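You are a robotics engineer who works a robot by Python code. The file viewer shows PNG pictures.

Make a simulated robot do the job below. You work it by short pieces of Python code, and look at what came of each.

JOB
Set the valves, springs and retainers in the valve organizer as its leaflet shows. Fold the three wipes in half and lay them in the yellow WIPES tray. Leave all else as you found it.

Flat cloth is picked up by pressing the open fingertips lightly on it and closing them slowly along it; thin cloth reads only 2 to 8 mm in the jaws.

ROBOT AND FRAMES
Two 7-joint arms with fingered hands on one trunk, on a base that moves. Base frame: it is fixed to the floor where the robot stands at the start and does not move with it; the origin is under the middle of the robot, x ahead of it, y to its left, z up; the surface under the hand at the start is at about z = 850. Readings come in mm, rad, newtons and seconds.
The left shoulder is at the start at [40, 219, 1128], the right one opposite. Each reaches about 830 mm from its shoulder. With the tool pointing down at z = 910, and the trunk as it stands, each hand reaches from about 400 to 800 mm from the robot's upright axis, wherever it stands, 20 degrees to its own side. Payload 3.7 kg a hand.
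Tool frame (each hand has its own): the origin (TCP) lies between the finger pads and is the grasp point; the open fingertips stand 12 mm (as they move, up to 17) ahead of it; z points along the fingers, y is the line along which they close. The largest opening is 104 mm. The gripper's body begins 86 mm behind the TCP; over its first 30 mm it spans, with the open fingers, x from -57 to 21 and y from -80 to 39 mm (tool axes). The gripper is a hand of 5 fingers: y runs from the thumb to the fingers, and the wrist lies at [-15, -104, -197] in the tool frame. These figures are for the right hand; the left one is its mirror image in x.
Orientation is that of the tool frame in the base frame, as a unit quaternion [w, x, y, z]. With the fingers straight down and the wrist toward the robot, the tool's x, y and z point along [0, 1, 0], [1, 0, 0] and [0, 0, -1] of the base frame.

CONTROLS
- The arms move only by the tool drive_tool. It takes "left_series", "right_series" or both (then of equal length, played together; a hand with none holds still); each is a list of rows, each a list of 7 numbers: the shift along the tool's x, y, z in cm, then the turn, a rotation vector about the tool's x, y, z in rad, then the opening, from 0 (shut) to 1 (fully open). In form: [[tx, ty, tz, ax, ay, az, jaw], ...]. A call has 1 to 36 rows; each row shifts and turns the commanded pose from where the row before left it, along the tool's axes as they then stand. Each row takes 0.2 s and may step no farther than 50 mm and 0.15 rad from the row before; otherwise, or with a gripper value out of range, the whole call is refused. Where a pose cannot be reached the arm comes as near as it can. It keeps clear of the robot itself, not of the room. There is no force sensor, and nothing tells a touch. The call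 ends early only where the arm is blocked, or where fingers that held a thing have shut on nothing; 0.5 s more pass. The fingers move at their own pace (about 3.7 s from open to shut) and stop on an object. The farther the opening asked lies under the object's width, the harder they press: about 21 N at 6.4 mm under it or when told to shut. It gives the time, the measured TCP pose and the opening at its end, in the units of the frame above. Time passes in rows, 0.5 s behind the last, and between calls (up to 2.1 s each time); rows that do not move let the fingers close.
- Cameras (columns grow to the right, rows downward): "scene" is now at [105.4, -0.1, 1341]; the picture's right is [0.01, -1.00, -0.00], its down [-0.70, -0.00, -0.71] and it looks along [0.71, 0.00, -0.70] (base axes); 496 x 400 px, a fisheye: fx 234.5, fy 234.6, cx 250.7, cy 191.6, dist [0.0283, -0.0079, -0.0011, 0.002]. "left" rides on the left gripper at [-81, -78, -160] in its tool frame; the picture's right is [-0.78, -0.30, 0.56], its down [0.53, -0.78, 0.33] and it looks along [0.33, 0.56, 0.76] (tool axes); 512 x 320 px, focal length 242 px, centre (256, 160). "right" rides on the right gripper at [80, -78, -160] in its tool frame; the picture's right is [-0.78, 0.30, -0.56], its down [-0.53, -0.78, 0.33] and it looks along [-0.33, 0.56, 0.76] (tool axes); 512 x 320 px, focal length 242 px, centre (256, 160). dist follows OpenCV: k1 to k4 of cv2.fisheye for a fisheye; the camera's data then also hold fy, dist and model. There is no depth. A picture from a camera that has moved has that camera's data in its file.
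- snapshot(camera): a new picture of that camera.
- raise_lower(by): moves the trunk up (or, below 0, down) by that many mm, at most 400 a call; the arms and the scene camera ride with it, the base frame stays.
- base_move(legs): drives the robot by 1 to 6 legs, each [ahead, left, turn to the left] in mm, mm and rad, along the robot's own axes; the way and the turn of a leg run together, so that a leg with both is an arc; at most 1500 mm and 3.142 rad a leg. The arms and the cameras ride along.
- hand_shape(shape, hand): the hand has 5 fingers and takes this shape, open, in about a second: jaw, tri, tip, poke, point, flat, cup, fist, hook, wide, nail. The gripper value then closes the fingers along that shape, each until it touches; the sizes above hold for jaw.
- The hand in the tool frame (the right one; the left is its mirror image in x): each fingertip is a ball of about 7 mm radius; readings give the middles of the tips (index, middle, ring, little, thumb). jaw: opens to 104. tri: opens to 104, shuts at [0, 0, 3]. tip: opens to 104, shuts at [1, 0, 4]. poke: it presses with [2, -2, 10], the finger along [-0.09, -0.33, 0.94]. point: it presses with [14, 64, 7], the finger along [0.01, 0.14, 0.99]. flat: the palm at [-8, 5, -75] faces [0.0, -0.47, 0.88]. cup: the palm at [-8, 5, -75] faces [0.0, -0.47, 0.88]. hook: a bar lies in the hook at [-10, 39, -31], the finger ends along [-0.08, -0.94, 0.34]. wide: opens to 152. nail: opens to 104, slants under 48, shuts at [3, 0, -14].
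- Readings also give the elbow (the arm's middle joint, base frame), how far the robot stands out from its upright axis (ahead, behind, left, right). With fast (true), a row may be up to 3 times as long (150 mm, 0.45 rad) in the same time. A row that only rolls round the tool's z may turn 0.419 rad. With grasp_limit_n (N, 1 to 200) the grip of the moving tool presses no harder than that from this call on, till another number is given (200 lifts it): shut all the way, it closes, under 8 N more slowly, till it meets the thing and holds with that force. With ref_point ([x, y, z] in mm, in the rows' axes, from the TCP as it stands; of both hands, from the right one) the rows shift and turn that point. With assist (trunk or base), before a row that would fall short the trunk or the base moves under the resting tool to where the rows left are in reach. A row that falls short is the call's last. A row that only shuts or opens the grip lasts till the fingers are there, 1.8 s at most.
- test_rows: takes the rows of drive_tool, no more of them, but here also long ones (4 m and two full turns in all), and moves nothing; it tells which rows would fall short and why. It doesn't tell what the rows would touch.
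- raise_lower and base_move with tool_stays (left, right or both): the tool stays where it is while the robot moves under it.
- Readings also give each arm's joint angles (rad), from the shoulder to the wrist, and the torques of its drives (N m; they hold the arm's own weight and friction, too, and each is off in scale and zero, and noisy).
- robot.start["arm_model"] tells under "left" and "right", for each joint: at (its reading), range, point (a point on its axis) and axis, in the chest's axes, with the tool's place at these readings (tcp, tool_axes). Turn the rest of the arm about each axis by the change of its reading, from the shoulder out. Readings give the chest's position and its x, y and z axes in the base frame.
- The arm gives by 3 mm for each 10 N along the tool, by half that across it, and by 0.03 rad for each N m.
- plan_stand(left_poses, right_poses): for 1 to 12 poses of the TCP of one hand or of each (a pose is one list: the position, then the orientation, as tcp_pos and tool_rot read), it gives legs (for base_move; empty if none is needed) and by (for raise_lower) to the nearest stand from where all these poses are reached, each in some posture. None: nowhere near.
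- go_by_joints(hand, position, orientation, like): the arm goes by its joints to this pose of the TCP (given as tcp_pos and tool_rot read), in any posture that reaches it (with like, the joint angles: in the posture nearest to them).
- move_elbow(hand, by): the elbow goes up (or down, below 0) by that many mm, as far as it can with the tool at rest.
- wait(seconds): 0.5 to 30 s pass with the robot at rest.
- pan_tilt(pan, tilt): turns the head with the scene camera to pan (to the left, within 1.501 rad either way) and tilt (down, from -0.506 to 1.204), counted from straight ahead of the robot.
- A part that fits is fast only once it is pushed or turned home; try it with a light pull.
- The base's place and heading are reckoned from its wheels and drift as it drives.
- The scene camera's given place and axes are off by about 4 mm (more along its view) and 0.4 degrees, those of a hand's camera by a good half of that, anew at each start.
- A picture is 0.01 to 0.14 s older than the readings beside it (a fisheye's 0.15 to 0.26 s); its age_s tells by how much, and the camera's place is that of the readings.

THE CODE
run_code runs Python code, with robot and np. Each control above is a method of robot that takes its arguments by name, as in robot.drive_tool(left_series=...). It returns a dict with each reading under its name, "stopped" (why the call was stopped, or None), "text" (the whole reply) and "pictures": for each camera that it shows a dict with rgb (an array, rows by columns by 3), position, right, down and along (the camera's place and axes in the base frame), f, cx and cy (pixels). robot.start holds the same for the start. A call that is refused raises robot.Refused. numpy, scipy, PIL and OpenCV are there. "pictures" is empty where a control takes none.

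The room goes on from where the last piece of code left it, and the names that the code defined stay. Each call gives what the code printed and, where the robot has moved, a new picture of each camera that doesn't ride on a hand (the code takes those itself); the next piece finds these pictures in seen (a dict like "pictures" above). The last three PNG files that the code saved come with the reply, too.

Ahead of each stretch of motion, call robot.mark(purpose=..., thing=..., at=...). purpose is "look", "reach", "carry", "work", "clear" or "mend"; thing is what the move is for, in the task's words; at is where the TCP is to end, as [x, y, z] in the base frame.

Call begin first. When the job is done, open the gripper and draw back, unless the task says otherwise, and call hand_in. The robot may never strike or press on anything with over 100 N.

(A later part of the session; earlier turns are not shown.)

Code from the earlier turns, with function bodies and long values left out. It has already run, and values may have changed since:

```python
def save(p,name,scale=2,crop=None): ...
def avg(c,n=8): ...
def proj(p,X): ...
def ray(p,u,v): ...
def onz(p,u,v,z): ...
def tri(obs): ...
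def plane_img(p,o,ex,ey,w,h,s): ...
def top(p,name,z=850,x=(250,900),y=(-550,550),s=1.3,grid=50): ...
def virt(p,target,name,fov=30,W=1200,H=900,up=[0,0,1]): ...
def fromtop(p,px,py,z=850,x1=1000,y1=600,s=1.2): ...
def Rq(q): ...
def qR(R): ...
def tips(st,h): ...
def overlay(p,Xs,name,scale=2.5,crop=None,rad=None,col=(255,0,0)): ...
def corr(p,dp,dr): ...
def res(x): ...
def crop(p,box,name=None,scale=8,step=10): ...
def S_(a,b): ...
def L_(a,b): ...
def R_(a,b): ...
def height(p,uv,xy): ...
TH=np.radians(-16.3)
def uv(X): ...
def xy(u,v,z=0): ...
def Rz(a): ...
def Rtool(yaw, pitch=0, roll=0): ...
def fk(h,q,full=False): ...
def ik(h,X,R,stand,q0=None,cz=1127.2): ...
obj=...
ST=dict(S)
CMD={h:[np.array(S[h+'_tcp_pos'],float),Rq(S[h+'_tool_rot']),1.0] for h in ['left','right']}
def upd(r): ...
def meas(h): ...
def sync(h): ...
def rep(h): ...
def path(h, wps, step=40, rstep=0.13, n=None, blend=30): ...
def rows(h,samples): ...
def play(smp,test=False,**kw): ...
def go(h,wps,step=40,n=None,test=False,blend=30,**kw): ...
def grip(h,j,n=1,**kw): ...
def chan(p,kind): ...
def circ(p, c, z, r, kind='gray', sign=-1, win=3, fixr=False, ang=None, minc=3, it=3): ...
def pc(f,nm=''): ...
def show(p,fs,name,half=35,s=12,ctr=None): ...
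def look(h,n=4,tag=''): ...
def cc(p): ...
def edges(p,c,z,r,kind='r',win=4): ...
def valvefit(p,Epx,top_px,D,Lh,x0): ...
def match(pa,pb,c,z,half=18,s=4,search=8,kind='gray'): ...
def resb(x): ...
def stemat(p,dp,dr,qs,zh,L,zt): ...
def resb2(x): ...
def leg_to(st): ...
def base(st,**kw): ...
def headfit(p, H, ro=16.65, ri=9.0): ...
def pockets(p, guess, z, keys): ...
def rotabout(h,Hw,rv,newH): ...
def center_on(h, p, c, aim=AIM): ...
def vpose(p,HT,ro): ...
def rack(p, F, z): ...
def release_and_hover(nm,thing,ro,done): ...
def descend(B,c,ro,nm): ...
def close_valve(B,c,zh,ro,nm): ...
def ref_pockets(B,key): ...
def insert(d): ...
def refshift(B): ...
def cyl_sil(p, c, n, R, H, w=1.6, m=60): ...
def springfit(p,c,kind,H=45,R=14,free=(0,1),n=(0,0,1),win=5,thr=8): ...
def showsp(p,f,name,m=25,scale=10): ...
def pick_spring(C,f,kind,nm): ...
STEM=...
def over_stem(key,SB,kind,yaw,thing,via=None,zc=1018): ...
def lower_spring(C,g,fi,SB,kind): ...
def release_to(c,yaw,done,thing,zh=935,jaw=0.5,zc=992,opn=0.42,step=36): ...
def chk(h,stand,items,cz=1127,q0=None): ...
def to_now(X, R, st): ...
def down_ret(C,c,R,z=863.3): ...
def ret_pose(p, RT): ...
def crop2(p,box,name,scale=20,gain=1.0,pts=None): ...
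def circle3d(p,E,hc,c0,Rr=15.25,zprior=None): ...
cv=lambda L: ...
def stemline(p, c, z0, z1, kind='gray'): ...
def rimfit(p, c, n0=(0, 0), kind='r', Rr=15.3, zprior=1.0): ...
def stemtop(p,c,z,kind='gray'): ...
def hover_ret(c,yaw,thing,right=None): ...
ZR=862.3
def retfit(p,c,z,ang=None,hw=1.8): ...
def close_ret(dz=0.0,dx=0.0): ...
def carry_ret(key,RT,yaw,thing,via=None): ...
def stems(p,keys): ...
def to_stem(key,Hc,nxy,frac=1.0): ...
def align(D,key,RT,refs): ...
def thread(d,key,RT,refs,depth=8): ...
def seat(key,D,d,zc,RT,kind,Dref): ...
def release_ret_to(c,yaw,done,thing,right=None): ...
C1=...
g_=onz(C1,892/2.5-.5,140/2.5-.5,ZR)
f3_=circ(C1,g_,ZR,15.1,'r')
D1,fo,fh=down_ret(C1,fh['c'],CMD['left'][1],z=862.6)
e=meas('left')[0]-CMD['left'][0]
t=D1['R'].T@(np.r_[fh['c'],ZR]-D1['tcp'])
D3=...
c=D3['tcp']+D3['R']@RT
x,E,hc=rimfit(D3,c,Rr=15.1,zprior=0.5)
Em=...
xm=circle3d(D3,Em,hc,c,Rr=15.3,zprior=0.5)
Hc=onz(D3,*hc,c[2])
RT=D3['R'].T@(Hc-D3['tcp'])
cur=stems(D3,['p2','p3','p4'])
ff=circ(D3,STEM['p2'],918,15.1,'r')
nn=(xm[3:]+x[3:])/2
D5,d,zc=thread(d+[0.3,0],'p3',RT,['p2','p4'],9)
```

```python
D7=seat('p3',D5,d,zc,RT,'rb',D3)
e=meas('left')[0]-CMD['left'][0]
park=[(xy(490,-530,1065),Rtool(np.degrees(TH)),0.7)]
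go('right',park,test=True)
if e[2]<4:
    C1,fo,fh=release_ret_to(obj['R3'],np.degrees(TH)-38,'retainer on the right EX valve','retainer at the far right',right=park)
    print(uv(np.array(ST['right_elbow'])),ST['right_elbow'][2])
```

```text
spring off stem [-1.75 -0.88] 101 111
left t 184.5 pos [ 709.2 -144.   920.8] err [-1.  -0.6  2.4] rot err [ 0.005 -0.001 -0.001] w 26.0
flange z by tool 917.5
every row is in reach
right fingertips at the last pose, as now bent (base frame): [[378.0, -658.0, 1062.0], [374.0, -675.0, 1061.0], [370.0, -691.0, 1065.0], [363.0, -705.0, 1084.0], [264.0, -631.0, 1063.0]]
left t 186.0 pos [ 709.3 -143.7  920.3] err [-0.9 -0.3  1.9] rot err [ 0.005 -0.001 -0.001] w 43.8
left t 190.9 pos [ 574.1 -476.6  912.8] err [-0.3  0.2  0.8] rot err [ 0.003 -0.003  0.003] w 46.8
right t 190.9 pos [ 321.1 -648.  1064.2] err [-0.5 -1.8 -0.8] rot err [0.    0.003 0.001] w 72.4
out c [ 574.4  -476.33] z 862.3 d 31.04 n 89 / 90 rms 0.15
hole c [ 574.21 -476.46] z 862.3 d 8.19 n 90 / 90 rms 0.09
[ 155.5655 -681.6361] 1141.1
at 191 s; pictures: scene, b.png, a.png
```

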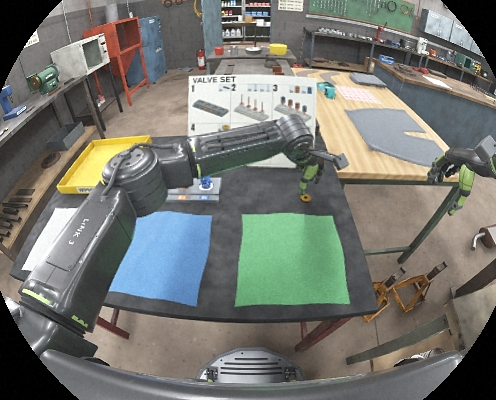

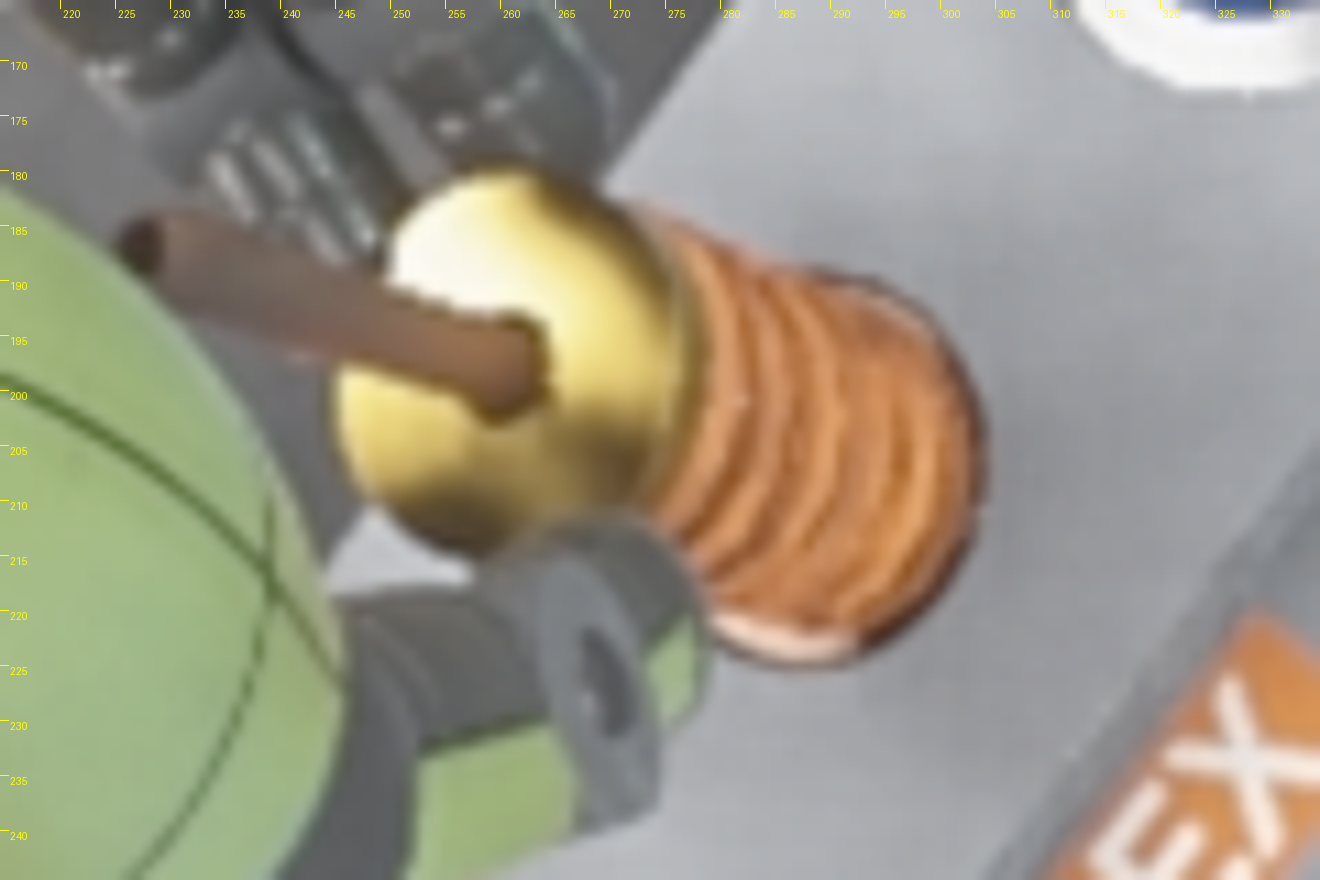

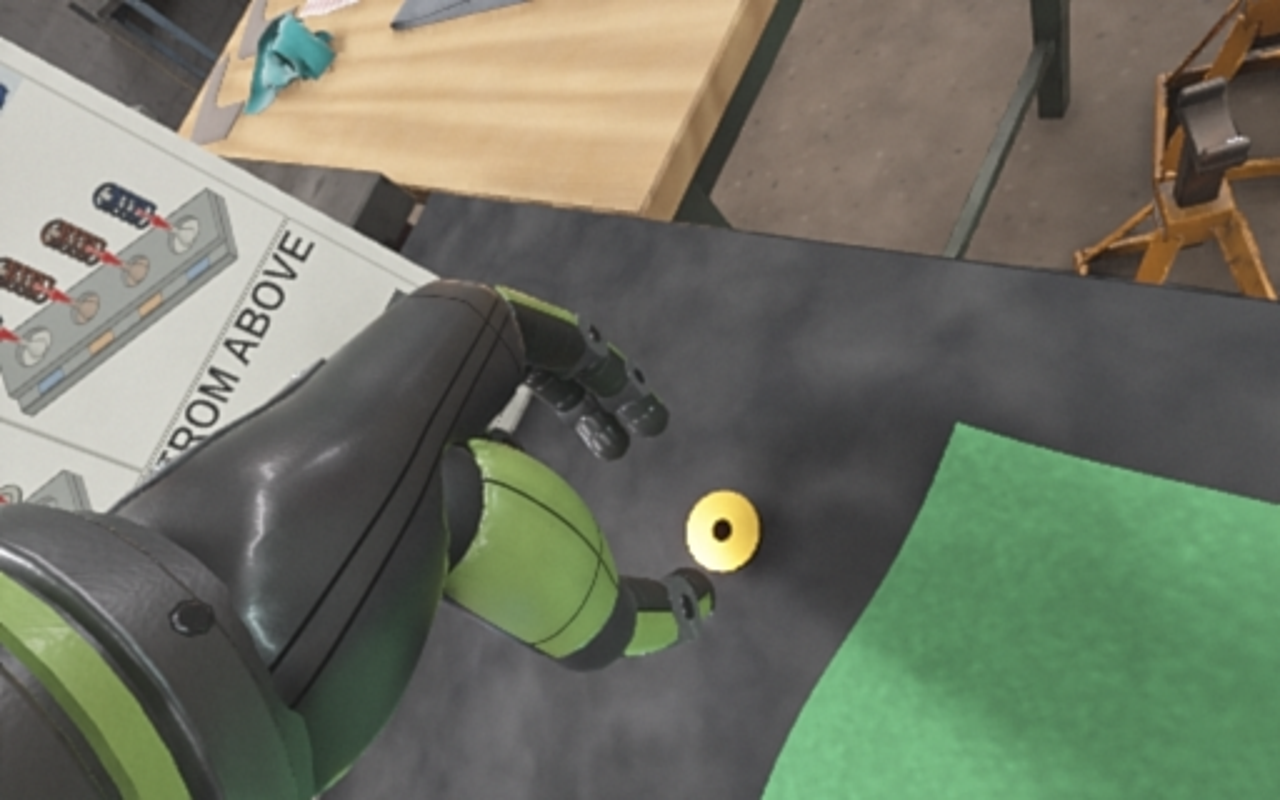

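```python
print(meas('left')[0], CMD['left'][0], CMD['left'][2], fh['c'])
```

```text
[ 574.1 -476.6  912.8] [ 574.4056 -476.8223  912.    ] 0.45 [ 574.2121 -476.456 ]
at 191 s; pictures: none, as the robot has not moved
```

```python
robot.mark(purpose='reach',thing='last retainer',at=[574.2,-476.5,863])
D1,fo,fh=down_ret(C1,fh['c'],CMD['left'][1],z=862.6); e=meas('left')[0]-CMD['left'][0];print(e)
```

```text
left t 192.3 pos [ 574.1 -476.   865.3] err [ 0.2 -0.1  2.7] rot err [-0.001 -0.004  0.003] w 44.0
out c [ 574.54 -476.84] z 862.3 d 30.72 n 51 / 90 rms 0.15
hole c [ 574.29 -476.84] z 862.3 d 9.13 n 90 / 90 rms 0.07
in tool [-0.35  0.78  3.  ] [[-8.6, 28.9, 4.1], [8.9, 28.7, 4.0], [25.4, -7.3, -54.6], [35.5, -7.5, -61.5], [-0.1, -30.4, 2.9]] [13.25, -0.64, 4.69, -0.41, -0.23, 0.19, 0.03]
parallax (array([ 573.5098, -476.5204,  863.4984]), [0.2, 0.2])
[ 0.1659 -0.1338  2.7   ]
at 192 s; pictures: scene, b.png
```

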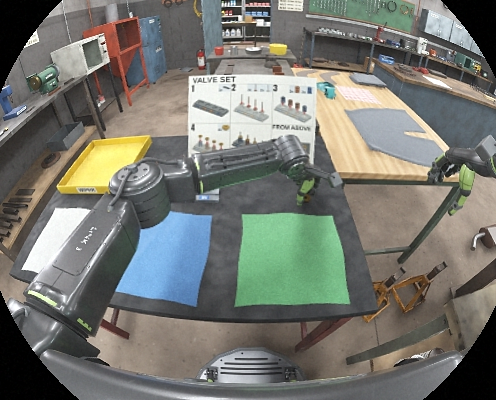

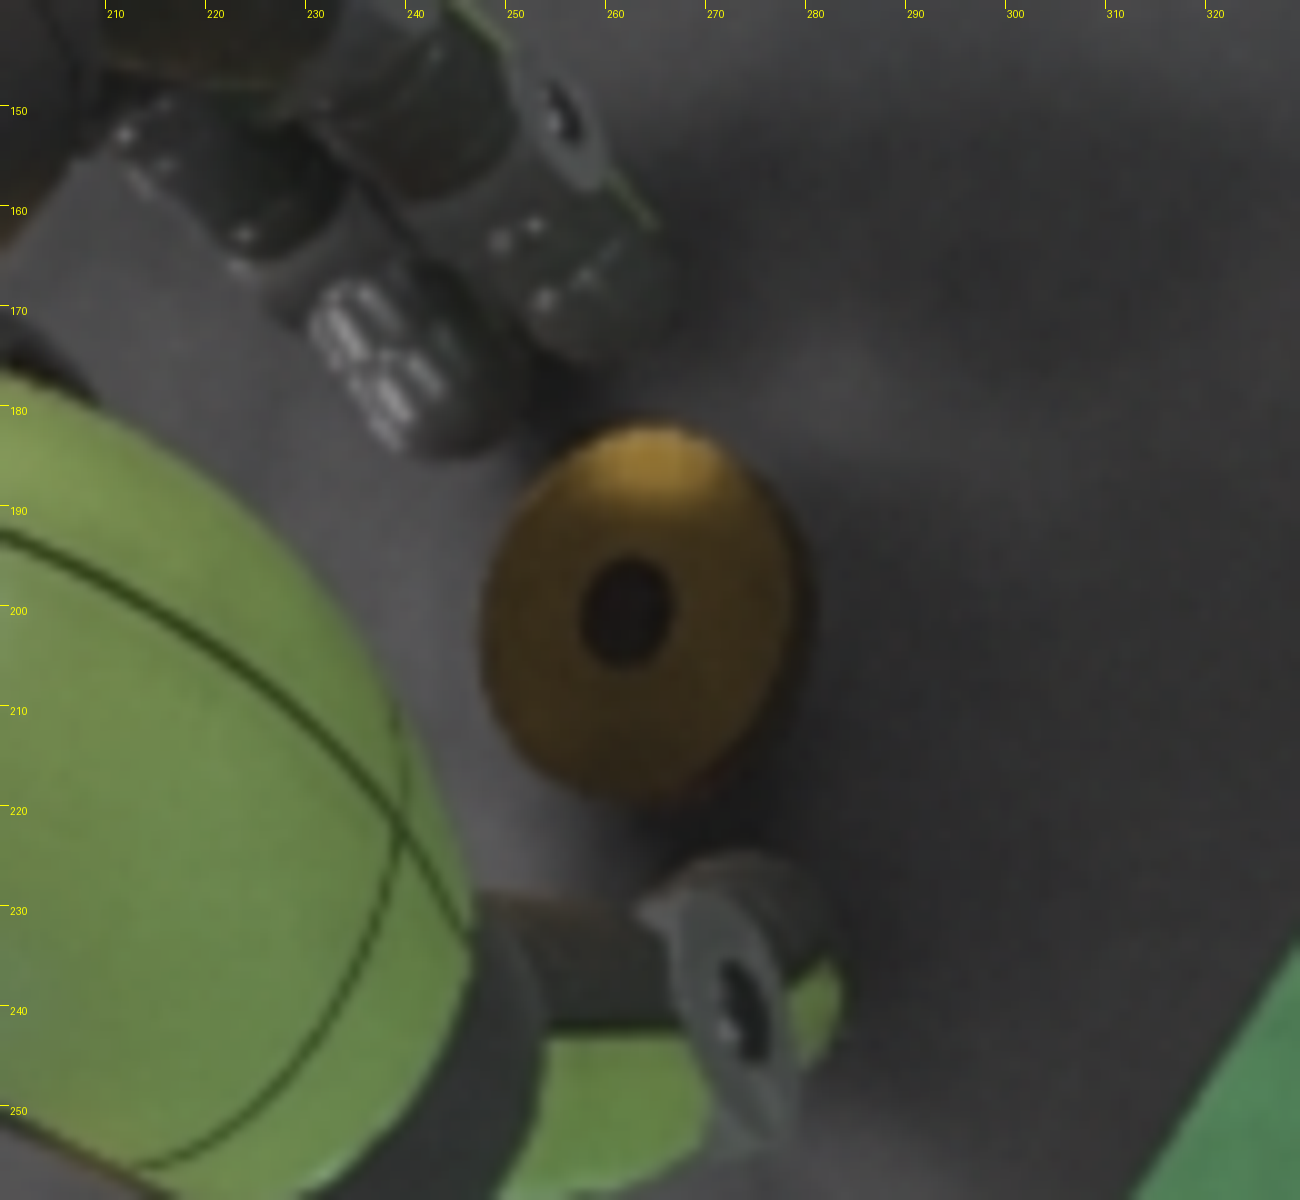

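```python
D2=close_ret(0.4 if e[2]>2 else -0.3)
```

```text
left t 193.8 pos [ 574.6 -476.2  865.3] err [ 0.7 -0.3  2.3] rot err [-0.001 -0.004  0.005] w 27.2
[[-8.9, 21.3, 3.6], [8.5, 20.9, 3.6], [25.3, -5.7, -64.0], [36.3, -6.6, -69.5], [-0.3, -18.8, 1.4]]
at 194 s; pictures: scene, c.png
```

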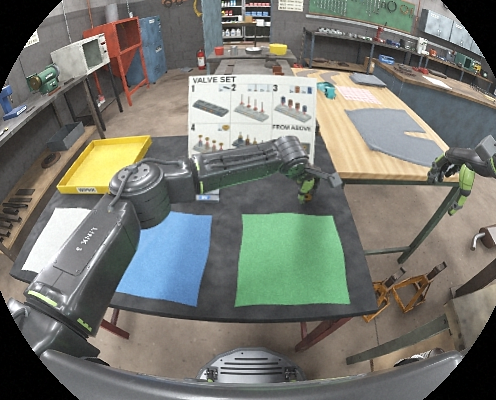

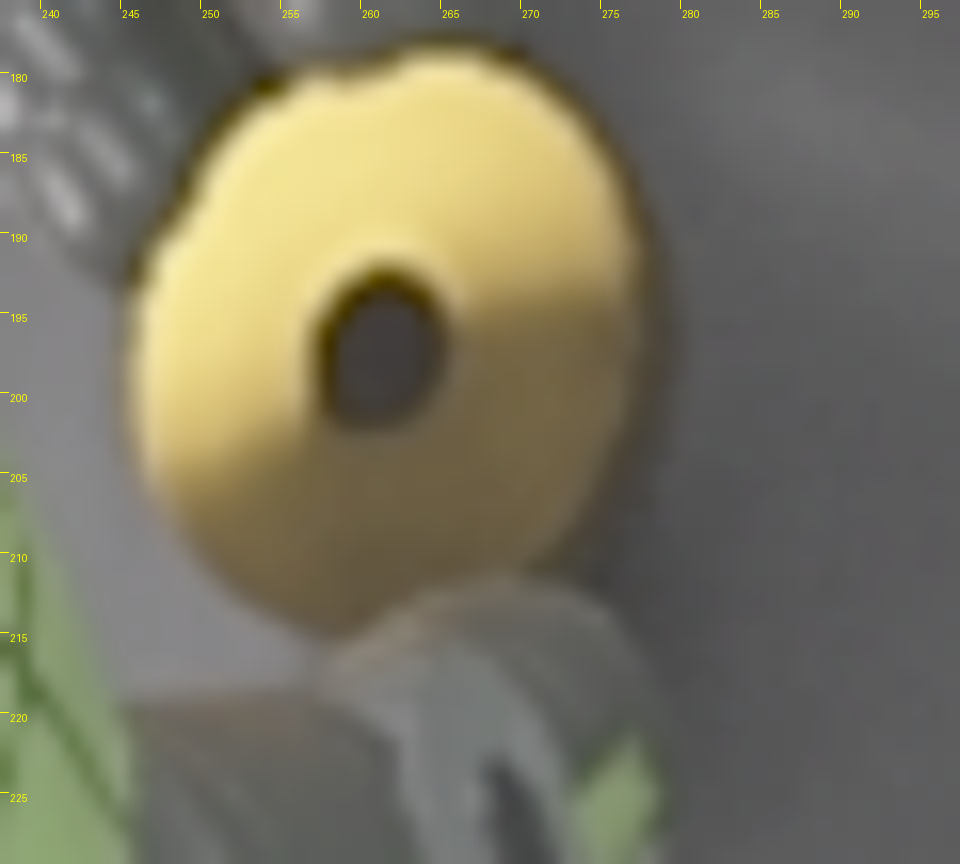

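```python
D3=carry_ret('p4',np.array([0.5,1,2.5]),-42,'retainer onto the right IN valve',via=[610,-400,1000]); crop2(D3,(238,176,308,230),'b.png',20,0.6)
print(ST['left_fingertips'])
RT=np.array([0,3,3.0]);c=D3['tcp']+D3['R']@RT; x,E,hc=rimfit(D3,c,Rr=15.1,zprior=0.5);print(x,hc)
```

```text
left t 197.5 pos [ 691.8 -209.2 1000.1] err [-1.   0.1  2.1] rot err [0.003 0.003 0.003] w 23.6
[[-8.2, 20.6, 3.8], [9.1, 18.2, 4.4], [25.1, -4.8, -63.4], [36.4, -6.7, -69.6], [-1.5, -18.6, 2.6]]
rim [ 692.82 -212.02  997.05] dz -0.04 tilt [-0.031  0.013] tool n [-0.011 -0.036 -1.   ] n 45 hole px [261.95 198.17]
[ 692.8184 -212.022   997.0472   -0.0306    0.0132] [261.9544 198.1665]
at 198 s; pictures: scene, a.png, b.png
```

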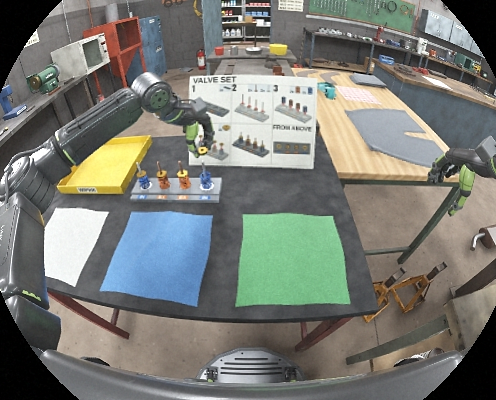

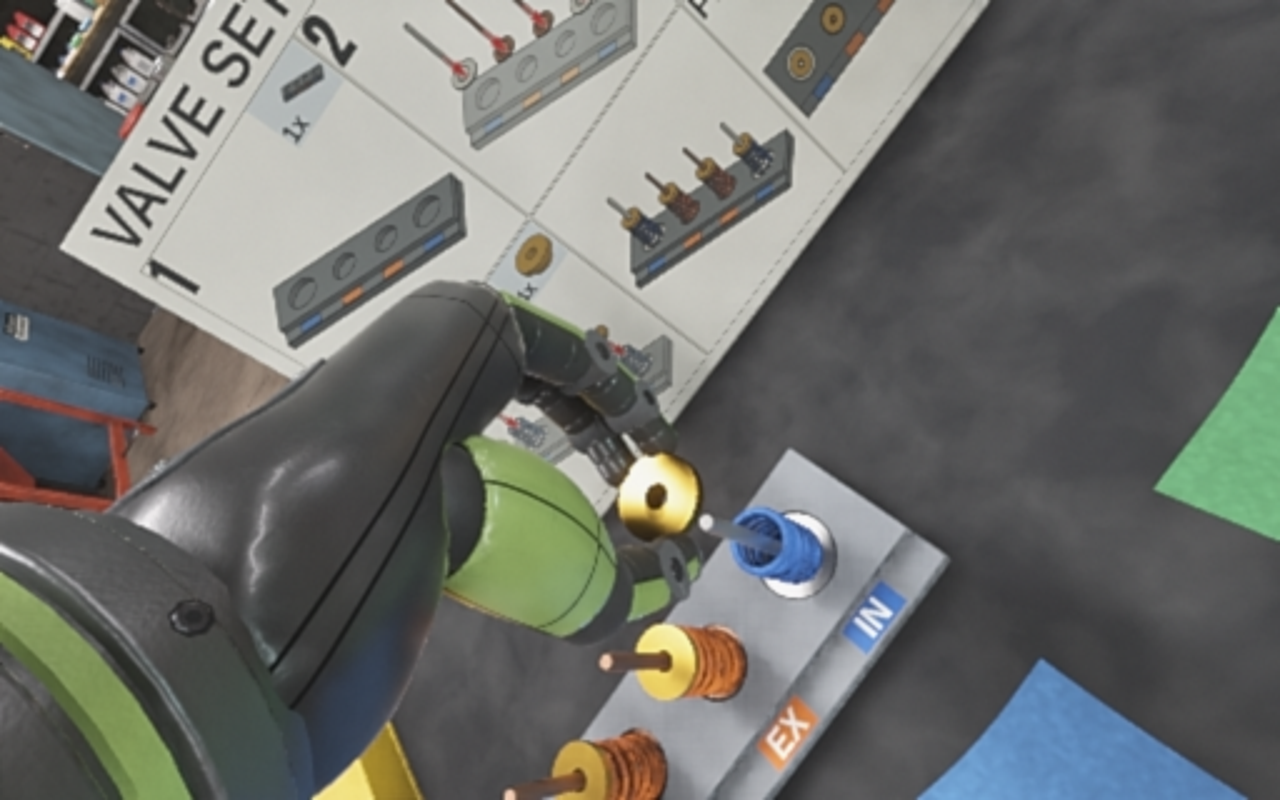

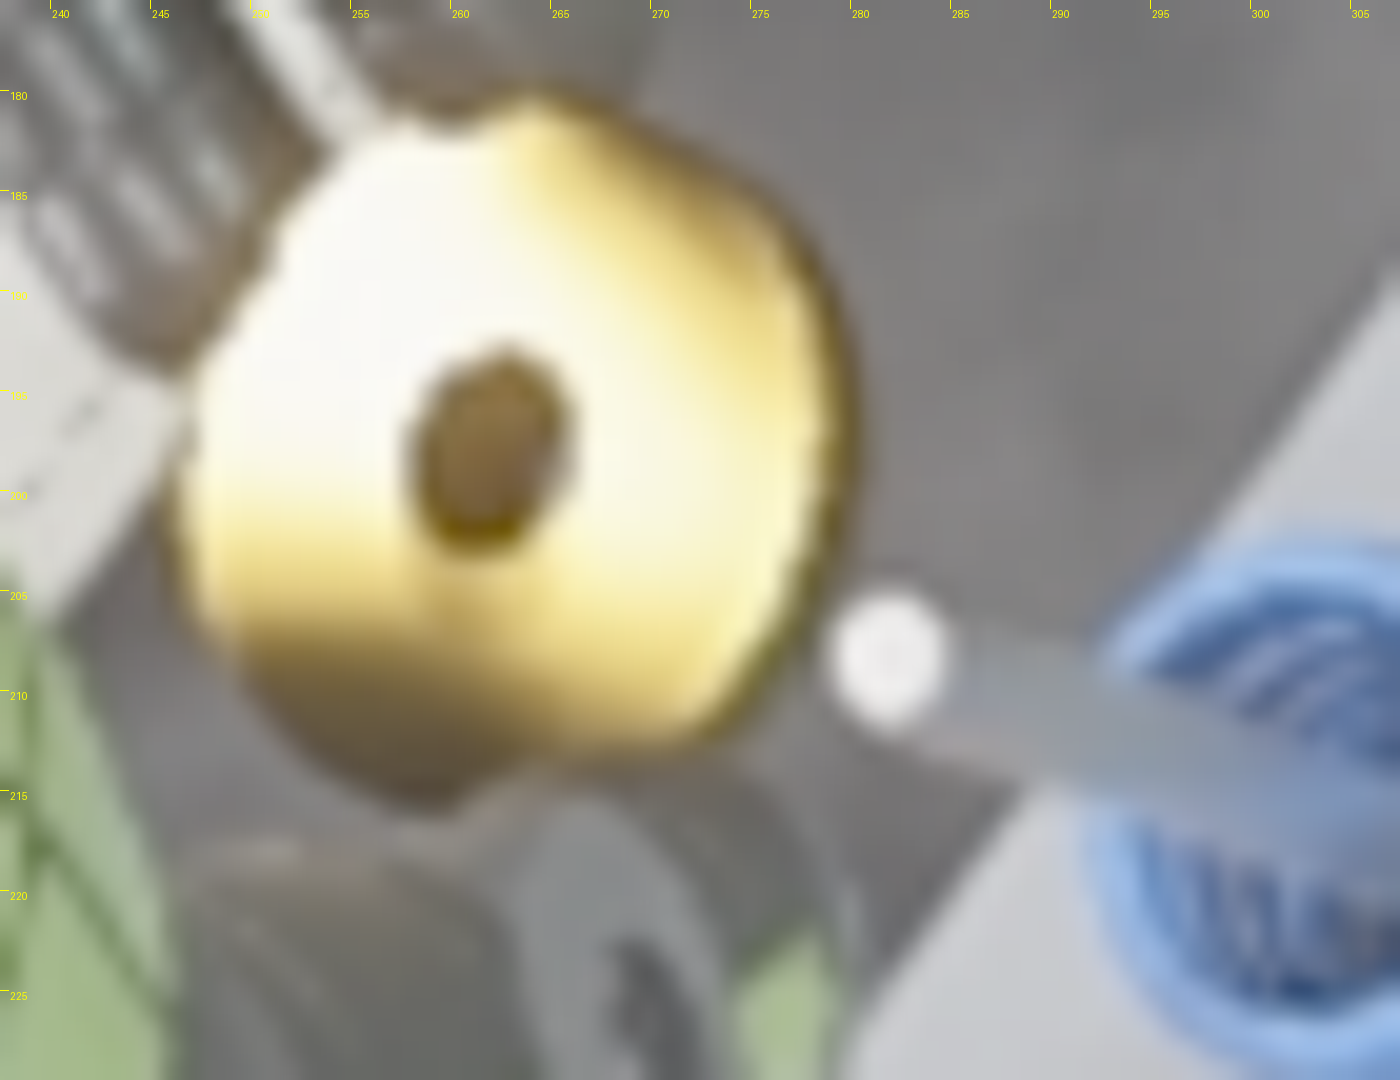

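```python
pts=[(540,85),(640,125),(730,170),(800,235),(838,330),(843,430),(832,520),(800,620),(750,700),(420,818),(340,790),(270,725),(210,645),(175,560),(168,480)]
pp=[(238+a/20-0.5,176+b/20-0.5) for a,b in pts]
print(circle3d(D3,np.array(pp),hc,c,Rr=15.3,zprior=0.5))
print(stems(D3,['p3','p4']),STEM)
```

```text
centre [ 692.88 -212.16  996.82] tool [-1.48  2.79  3.27] n [-0.159  0.051] n tool [-0.068 -0.157 -0.999] sd [0.409 0.123 0.572 0.026 0.043] cost 7.0
[ 692.8799 -212.1566  996.821    -0.1588    0.0513]
p3 c [ 712.9  -145.67] z 958.4897309998906 d 5.48 n 90 / 90 rms 0.12
p4 c [ 694.18 -209.72] z 958.4897309998906 d 5.8 n 90 / 90 rms 0.11
{'p3': array([ 712.9017, -145.6706]), 'p4': array([ 694.1823, -209.7201])} {'p1': array([749.4175, -17.9697]), 'p2': array([730.7169, -81.8141]), 'p3': array([ 712.5654, -145.8148]), 'p4': array([ 693.8338, -209.5674])}
at 198 s; pictures: none, as the robot has not moved
```

```python
Hc=onz(D3,*hc,c[2]);RT=D3['R'].T@(Hc-D3['tcp']); STEM.update(stems(D3,['p3','p4']));print(Hc,RT)
D4=to_stem('p4',Hc,[-0.12,0.04],0.8); d,zc=align(D4,'p4',RT,['p3'])
```

```text
p3 c [ 712.9  -145.67] z 958.4897309998906 d 5.48 n 90 / 90 rms 0.12
p4 c [ 694.18 -209.72] z 958.4897309998906 d 5.8 n 90 / 90 rms 0.11
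[ 692.8375 -211.9373  997.0866] [-1.3466  2.6124  3.002 ]
left t 198.9 pos [ 693.7 -207.   974.3] err [-0.5  0.1  1.8] rot err [ 0. -0. -0.] w 23.6
hole c [ 694.29 -209.52] z 971.1262199704853 d 8.18 n 90 / 90 rms 0.18
hole px [262.   198.22] tool [-1.36  2.41  3.02]
p3 c [ 712.32 -144.87] z 958.4897309998906 d 5.54 n 90 / 90 rms 0.09
shifts [[-0.58  0.8 ]]
needed [-0.68  0.6 ] hub over tip 3.6
at 199 s; pictures: scene, a.png, b.png
```

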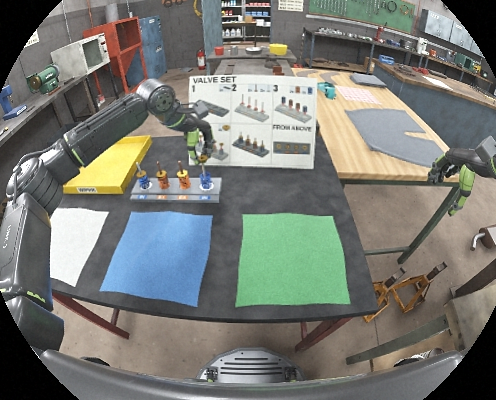

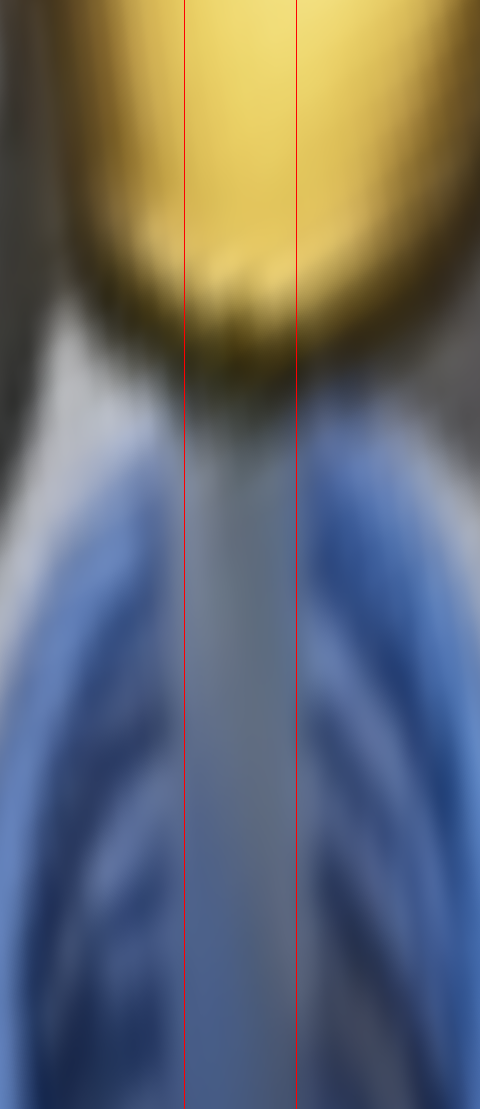

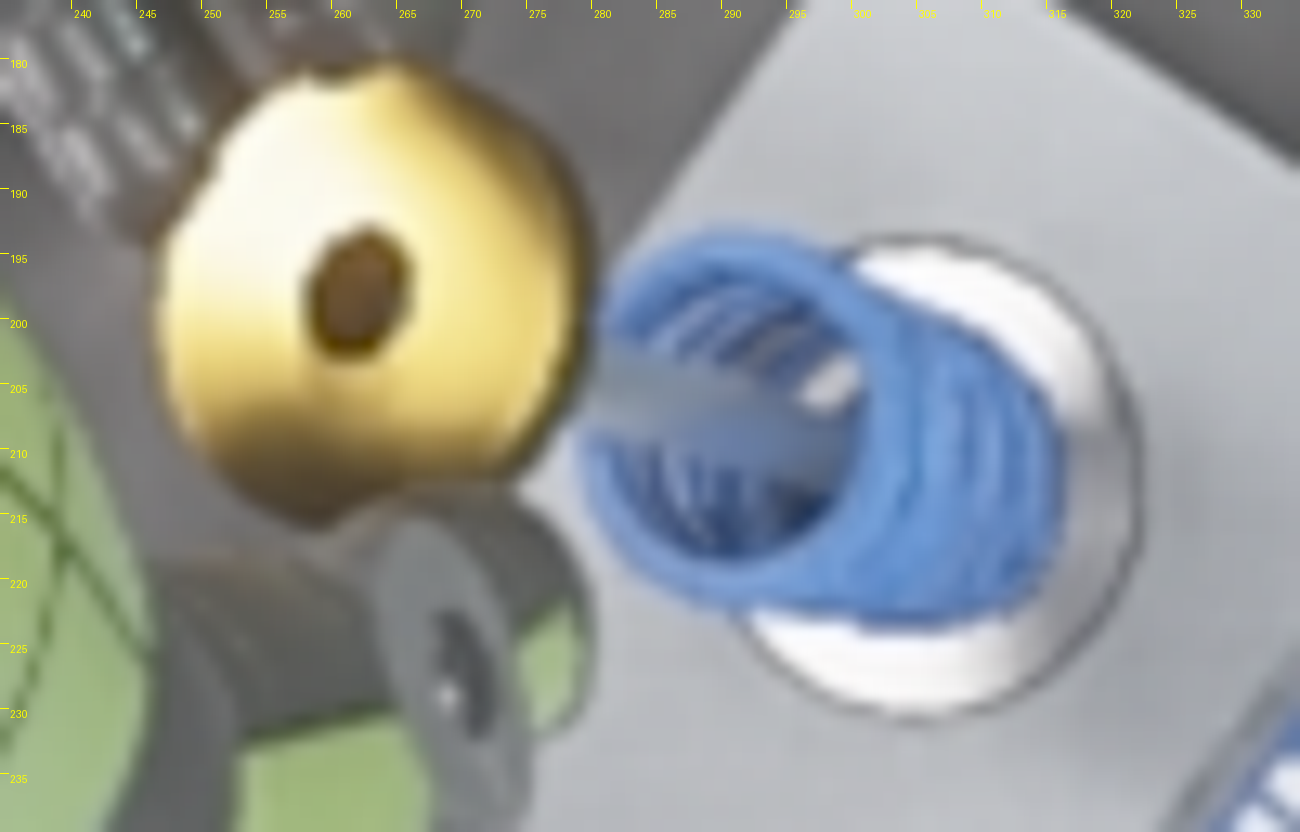

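```python
D5,d,zc=thread(d+[0.3,0],'p4',RT,['p3'],9)
```

```text
left t 200.0 pos [ 693.1 -206.6  965. ] err [-0.7 -0.1  1.5] rot err [ 0.002  0.001 -0.   ] w 23.6
hole c [ 693.1  -209.15] z 961.8207832428279 d 8.67 n 90 / 90 rms 0.12
hole px [262.47 198.35] tool [-1.78  2.    3.08]
p3 c [ 712.26 -145.14] z 958.4897309998906 d 5.51 n 90 / 90 rms 0.08
shifts [[-0.64  0.53]]
needed [ 0.44 -0.04] hub over tip -5.7
at 200 s; pictures: scene, a.png, b.png
```

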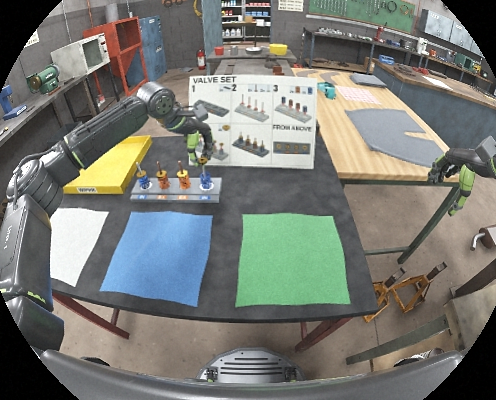

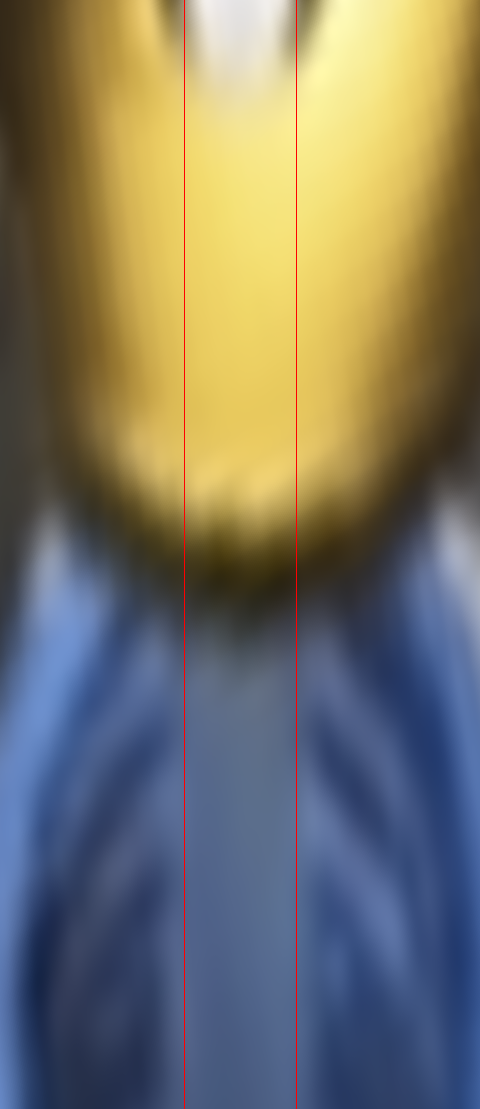

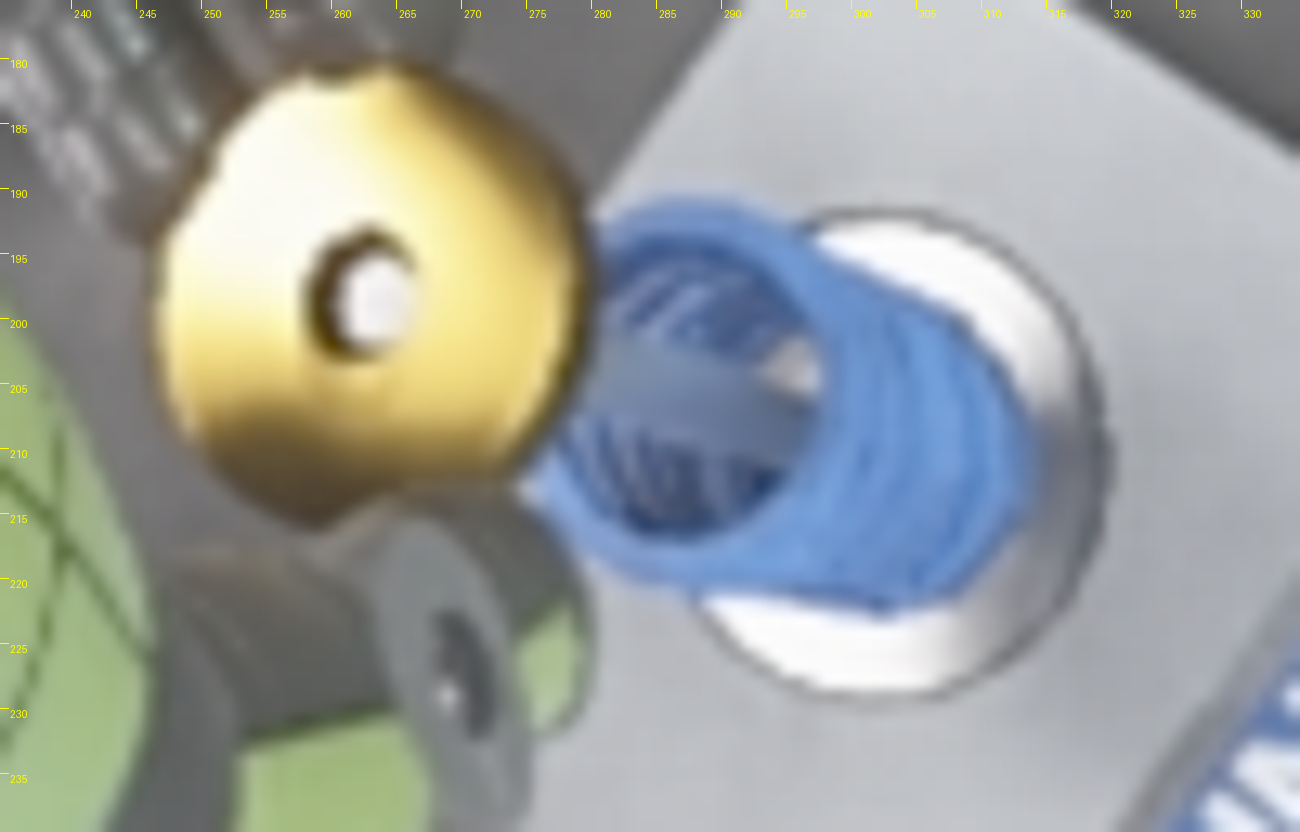

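```python
D7=seat('p4',D5,d,zc,RT,'br',D3); print(ST['left_fingertips'])
```

```text
spring off stem [ 0.17 -0.33] 93 110
left t 202.1 pos [ 693.9 -206.7  921.5] err [-0.3 -0.   3. ] rot err [ 0.001 -0.002 -0.   ] w 23.6
flange z by tool 918.3
[[-8.2, 20.6, 3.8], [9.1, 18.2, 4.4], [25.1, -4.8, -63.4], [36.4, -6.7, -69.6], [-1.5, -18.6, 2.6]]
at 202 s; pictures: scene, b.png
```

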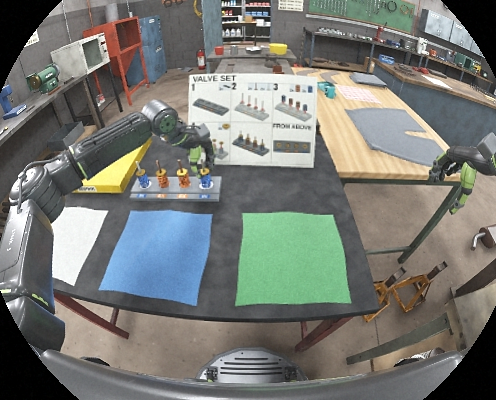

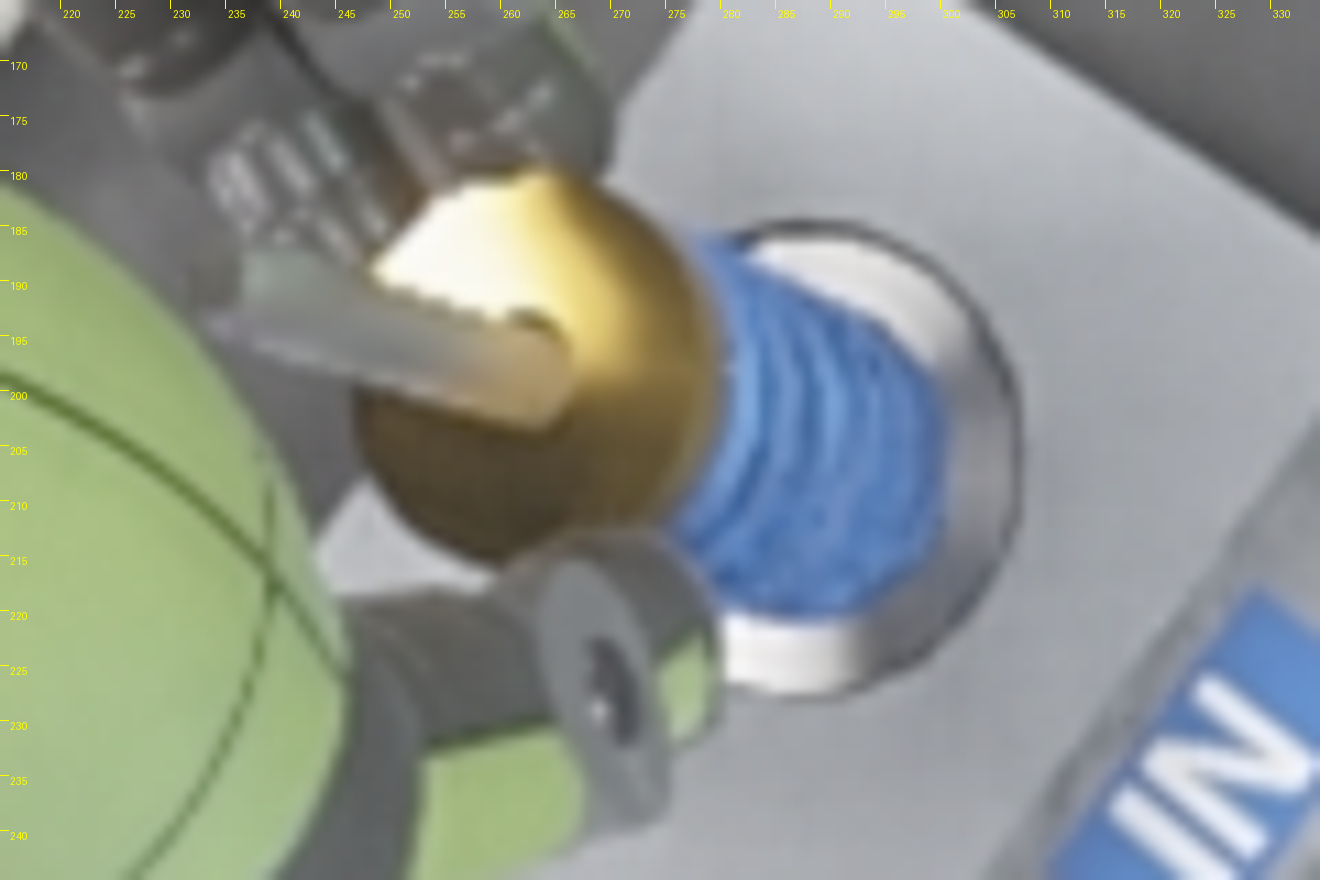

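```python
p=CMD['left'][0].copy();R=CMD['left'][1]
robot.mark(purpose='clear',thing='retainer on the right IN valve',at=[float(p[0]),float(p[1]),1000])
grip('left',0.42)
go('left',[(np.r_[p[:2],1000],R,0.45)],step=30)
E1=look('left',10,tag='after ret p4');save(E1,'a.png',2.5);crop2(E1,(215,175,335,320),'b.png',8,0.7)
S=avg('scene',12);crop(S,(120,145,235,210),'c.png',10)
```

```text
left t 203.6 pos [ 693.9 -206.3  920.2] err [-0.3  0.4  1.7] rot err [ 0.003 -0.001 -0.   ] w 43.6
left t 205.3 pos [ 693.1 -207.  1001.9] err [-1.1 -0.3  1.9] rot err [ 0. -0. -0.] w 45.2
at 205 s; pictures: scene, a.png, b.png, c.png
```

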